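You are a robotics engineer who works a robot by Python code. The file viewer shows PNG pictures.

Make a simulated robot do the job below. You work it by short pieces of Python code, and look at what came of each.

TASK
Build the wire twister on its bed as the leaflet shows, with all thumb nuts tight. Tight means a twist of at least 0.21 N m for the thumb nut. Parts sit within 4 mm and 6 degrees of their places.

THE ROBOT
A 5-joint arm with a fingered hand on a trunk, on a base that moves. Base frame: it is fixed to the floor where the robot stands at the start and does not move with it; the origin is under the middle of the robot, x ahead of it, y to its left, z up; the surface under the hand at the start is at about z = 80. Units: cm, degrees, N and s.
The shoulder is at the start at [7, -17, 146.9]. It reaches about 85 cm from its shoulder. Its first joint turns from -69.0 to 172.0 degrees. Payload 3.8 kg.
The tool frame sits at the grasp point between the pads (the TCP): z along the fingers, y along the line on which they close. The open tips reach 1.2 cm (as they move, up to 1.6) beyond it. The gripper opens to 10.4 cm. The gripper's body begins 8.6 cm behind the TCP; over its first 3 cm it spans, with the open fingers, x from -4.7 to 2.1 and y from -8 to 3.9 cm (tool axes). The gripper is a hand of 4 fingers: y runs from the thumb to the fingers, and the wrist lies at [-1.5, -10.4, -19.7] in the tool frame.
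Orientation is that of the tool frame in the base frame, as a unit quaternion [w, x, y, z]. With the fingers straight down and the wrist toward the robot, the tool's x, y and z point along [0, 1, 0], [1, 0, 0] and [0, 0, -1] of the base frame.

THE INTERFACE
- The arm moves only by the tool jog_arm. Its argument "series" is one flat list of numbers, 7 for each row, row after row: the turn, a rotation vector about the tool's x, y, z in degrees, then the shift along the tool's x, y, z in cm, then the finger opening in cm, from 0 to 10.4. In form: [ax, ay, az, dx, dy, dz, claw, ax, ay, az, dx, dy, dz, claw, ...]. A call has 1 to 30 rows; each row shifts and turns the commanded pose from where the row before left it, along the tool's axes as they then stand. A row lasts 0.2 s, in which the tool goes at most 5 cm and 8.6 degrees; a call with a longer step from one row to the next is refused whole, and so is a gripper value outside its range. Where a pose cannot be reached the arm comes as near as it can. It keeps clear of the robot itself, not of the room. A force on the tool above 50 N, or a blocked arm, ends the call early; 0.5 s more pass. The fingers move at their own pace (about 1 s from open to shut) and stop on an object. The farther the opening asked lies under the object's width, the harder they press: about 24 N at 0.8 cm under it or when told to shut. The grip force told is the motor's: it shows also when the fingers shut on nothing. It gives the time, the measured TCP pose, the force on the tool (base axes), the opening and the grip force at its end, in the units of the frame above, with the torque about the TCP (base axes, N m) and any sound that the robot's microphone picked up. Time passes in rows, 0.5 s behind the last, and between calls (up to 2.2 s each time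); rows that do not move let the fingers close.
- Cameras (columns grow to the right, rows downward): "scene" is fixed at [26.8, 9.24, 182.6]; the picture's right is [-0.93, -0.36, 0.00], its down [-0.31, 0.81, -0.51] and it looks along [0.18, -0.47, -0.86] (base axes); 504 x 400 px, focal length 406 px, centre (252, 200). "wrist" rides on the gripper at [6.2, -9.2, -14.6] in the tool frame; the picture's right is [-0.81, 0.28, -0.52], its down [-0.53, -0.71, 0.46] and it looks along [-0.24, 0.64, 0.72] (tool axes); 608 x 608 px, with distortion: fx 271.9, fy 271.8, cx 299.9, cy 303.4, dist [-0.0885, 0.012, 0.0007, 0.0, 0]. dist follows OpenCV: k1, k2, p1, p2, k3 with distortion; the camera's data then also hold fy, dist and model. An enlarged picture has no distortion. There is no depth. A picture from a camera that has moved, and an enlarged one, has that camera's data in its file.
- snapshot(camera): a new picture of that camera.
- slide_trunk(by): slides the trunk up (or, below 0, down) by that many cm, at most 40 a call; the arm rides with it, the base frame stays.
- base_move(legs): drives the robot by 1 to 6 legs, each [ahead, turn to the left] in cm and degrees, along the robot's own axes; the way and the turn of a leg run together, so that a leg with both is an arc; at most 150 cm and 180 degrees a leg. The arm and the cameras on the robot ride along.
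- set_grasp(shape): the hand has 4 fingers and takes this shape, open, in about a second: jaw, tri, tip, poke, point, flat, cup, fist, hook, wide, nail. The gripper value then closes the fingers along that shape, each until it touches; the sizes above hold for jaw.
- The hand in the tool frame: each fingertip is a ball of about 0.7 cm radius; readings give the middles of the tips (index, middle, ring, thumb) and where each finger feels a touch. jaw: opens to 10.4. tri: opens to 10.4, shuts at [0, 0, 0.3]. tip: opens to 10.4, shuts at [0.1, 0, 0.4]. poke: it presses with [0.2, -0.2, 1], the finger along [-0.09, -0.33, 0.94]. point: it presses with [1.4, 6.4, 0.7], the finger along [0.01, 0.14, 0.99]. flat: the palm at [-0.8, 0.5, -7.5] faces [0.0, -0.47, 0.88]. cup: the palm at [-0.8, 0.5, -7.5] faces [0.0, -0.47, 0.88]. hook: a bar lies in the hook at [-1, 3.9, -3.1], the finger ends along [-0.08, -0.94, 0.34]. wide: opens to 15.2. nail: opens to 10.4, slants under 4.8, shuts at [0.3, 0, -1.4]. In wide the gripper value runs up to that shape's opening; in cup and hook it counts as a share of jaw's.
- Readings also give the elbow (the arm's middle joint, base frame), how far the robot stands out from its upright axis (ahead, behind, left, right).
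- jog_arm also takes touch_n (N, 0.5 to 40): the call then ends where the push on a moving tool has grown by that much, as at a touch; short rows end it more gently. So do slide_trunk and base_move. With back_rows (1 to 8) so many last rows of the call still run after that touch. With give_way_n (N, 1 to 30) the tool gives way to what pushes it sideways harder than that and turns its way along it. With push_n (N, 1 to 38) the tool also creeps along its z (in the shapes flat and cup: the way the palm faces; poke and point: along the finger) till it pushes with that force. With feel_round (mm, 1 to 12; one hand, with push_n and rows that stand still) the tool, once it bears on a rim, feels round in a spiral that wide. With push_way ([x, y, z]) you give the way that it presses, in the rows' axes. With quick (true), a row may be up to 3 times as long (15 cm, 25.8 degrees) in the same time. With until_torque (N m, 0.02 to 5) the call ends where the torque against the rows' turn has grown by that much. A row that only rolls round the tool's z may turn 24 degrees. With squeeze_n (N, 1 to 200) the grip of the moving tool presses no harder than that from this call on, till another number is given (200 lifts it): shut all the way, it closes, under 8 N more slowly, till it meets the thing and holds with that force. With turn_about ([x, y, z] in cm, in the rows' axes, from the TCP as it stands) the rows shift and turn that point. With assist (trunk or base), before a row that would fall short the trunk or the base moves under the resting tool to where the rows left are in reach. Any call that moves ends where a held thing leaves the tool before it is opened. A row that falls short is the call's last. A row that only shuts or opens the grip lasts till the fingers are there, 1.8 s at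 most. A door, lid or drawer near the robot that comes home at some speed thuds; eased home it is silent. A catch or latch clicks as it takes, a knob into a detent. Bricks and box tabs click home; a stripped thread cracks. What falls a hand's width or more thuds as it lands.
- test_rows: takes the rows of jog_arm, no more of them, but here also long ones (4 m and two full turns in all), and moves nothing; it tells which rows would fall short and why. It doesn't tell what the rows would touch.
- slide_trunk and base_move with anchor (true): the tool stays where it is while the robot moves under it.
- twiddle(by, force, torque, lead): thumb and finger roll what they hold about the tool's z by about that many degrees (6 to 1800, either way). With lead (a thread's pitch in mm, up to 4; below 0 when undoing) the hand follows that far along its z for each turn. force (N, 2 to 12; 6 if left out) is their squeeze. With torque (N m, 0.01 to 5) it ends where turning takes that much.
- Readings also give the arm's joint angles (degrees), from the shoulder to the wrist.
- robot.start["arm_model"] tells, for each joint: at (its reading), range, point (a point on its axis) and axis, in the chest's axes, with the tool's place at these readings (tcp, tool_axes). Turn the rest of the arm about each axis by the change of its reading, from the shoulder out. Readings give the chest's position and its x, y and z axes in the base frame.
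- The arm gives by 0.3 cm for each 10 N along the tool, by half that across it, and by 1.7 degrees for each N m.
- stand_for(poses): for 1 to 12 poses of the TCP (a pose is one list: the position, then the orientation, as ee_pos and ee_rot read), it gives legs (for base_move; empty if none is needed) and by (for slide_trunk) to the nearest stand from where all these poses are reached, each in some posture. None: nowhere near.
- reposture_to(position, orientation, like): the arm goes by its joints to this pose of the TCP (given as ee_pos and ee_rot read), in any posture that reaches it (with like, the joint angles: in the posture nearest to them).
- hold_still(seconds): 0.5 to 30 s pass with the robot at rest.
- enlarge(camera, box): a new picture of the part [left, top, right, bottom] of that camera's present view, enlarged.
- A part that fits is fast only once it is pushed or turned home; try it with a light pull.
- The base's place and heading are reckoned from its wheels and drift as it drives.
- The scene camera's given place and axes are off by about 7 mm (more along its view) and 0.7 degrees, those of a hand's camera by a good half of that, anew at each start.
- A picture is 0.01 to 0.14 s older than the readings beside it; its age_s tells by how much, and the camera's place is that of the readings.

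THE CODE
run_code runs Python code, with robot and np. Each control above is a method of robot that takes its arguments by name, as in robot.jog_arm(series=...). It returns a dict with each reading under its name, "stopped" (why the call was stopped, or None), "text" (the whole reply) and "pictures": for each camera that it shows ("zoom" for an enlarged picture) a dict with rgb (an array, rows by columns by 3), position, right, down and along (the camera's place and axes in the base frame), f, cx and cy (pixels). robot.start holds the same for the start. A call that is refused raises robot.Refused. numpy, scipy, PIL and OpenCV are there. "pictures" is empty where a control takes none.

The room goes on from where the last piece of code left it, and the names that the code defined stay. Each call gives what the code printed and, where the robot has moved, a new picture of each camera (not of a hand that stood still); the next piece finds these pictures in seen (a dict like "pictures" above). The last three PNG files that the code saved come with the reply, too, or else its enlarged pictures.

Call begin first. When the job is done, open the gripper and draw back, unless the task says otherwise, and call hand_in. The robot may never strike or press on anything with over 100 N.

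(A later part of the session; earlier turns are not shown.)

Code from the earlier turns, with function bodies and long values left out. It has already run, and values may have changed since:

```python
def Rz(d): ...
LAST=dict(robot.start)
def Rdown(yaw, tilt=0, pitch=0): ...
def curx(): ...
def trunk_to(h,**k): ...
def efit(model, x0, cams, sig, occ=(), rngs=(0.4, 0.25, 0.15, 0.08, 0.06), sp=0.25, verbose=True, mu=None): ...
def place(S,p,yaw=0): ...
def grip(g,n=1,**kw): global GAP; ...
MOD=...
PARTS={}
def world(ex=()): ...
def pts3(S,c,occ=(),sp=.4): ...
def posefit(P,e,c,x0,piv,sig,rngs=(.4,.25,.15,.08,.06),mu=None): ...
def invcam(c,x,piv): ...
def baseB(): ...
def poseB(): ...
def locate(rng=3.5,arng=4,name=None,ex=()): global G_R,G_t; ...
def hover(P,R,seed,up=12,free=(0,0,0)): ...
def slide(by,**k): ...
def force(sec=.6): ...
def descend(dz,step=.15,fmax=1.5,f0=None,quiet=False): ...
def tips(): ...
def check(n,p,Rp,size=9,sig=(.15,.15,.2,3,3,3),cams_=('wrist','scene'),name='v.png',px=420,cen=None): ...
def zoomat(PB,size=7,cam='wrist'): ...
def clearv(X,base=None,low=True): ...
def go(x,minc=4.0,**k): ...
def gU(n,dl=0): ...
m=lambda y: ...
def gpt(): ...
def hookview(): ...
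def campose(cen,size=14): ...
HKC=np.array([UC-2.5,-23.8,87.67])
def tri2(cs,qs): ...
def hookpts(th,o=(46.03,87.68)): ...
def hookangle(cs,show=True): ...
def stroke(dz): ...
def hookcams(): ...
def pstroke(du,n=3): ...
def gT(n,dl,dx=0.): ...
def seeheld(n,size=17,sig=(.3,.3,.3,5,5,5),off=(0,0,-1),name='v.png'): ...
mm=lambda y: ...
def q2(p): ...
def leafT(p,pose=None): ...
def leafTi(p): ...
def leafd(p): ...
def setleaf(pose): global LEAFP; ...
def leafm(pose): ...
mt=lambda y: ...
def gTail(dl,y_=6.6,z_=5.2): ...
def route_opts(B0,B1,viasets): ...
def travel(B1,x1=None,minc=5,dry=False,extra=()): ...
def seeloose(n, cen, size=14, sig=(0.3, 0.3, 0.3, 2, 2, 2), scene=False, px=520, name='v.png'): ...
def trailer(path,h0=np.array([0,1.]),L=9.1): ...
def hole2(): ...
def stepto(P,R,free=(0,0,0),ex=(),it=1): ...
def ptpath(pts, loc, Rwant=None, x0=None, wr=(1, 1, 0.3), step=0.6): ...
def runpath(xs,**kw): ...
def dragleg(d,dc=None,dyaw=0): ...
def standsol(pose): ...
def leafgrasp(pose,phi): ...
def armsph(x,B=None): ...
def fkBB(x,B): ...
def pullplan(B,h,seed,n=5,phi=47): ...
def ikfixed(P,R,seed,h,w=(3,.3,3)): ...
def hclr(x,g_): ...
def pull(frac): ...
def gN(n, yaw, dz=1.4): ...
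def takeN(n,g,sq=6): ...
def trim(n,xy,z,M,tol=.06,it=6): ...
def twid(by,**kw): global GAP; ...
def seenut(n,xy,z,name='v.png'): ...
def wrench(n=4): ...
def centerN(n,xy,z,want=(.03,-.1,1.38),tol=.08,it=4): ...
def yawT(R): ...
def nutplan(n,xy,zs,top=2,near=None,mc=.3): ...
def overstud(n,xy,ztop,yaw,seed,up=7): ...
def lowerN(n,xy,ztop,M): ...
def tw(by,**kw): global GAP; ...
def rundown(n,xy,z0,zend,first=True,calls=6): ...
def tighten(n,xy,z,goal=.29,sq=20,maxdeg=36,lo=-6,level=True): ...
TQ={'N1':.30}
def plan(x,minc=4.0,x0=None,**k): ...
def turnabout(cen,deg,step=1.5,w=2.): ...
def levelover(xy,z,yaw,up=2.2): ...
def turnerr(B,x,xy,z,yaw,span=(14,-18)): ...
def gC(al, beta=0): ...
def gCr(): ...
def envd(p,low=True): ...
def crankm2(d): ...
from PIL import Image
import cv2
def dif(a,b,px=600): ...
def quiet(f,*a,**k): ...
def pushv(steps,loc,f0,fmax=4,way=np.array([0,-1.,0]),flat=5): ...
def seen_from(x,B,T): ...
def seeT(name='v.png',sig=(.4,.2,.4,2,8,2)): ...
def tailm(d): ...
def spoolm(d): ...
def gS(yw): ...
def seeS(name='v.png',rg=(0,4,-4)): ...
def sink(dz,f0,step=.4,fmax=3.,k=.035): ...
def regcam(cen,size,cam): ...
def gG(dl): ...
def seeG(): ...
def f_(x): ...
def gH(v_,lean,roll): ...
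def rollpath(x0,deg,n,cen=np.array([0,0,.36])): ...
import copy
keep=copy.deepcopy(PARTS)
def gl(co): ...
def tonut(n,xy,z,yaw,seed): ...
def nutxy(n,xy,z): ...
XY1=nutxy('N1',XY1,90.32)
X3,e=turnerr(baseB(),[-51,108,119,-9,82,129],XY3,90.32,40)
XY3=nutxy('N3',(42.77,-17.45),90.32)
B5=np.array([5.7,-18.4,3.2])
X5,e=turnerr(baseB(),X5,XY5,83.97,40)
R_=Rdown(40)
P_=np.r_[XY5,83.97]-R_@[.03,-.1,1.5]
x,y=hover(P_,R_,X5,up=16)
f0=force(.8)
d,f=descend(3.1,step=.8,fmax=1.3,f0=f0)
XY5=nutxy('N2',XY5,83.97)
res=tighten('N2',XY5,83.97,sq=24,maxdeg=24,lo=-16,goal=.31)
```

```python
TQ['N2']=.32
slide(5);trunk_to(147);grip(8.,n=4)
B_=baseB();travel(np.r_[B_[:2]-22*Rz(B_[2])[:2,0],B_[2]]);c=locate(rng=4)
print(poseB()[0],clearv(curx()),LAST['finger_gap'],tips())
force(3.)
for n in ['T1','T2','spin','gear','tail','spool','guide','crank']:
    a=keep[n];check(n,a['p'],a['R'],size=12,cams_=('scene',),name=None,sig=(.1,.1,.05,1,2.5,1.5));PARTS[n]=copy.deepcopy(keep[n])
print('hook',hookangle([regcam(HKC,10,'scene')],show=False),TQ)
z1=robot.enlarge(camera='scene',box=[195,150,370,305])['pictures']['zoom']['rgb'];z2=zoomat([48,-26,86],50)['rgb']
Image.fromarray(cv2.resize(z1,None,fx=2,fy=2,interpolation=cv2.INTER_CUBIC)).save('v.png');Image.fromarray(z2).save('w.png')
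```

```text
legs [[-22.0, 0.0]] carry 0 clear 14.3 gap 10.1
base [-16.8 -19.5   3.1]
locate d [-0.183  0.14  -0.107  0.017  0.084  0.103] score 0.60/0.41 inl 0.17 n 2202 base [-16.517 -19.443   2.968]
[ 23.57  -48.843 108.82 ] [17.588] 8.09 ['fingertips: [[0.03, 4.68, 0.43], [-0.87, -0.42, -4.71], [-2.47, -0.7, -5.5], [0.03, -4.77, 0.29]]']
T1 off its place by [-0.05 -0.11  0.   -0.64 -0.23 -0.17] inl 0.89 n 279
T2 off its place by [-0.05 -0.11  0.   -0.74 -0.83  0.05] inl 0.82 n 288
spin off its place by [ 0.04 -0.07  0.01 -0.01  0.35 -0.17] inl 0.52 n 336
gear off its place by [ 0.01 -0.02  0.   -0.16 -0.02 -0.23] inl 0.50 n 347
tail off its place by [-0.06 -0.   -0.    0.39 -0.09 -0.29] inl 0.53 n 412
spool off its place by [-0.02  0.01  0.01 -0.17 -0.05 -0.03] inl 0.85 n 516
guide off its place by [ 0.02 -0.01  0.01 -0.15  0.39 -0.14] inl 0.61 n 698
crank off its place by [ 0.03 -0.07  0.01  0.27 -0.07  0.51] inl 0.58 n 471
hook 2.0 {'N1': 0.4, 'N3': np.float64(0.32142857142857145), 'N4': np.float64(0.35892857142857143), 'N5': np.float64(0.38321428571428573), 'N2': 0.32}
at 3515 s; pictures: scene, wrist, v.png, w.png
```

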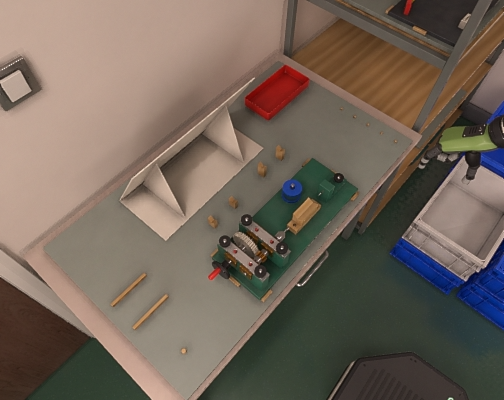

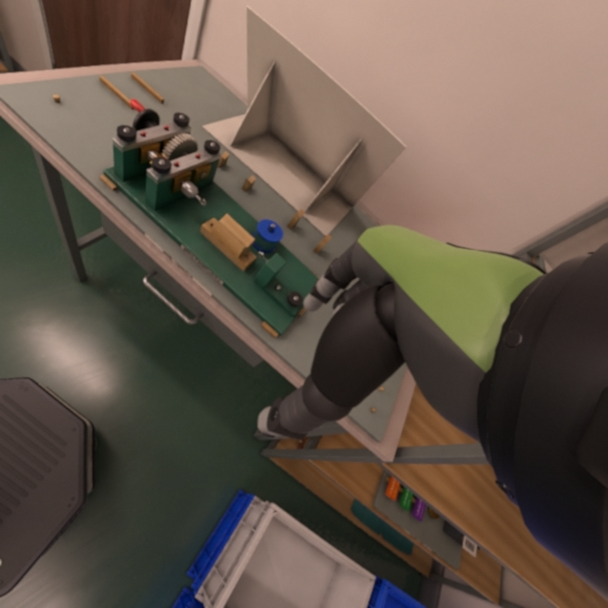

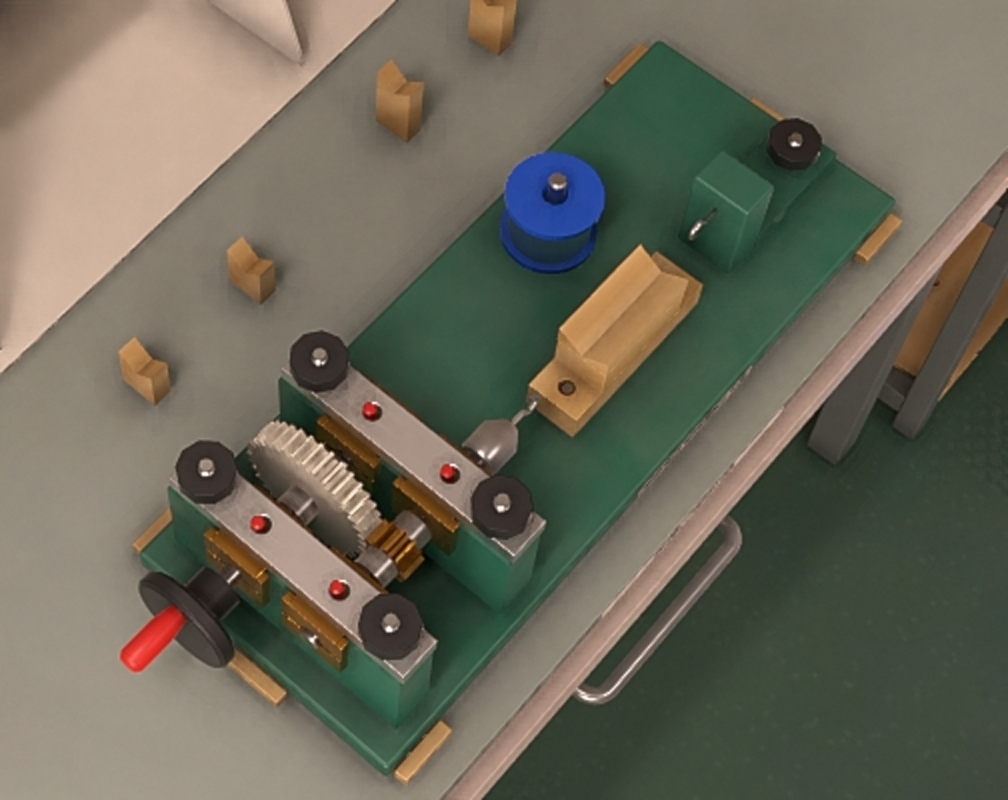

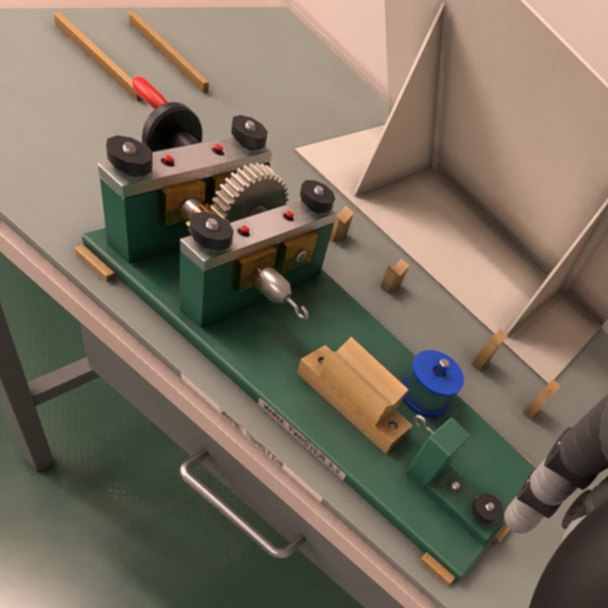

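Request:
hand_in()

```text
Handed in.
```

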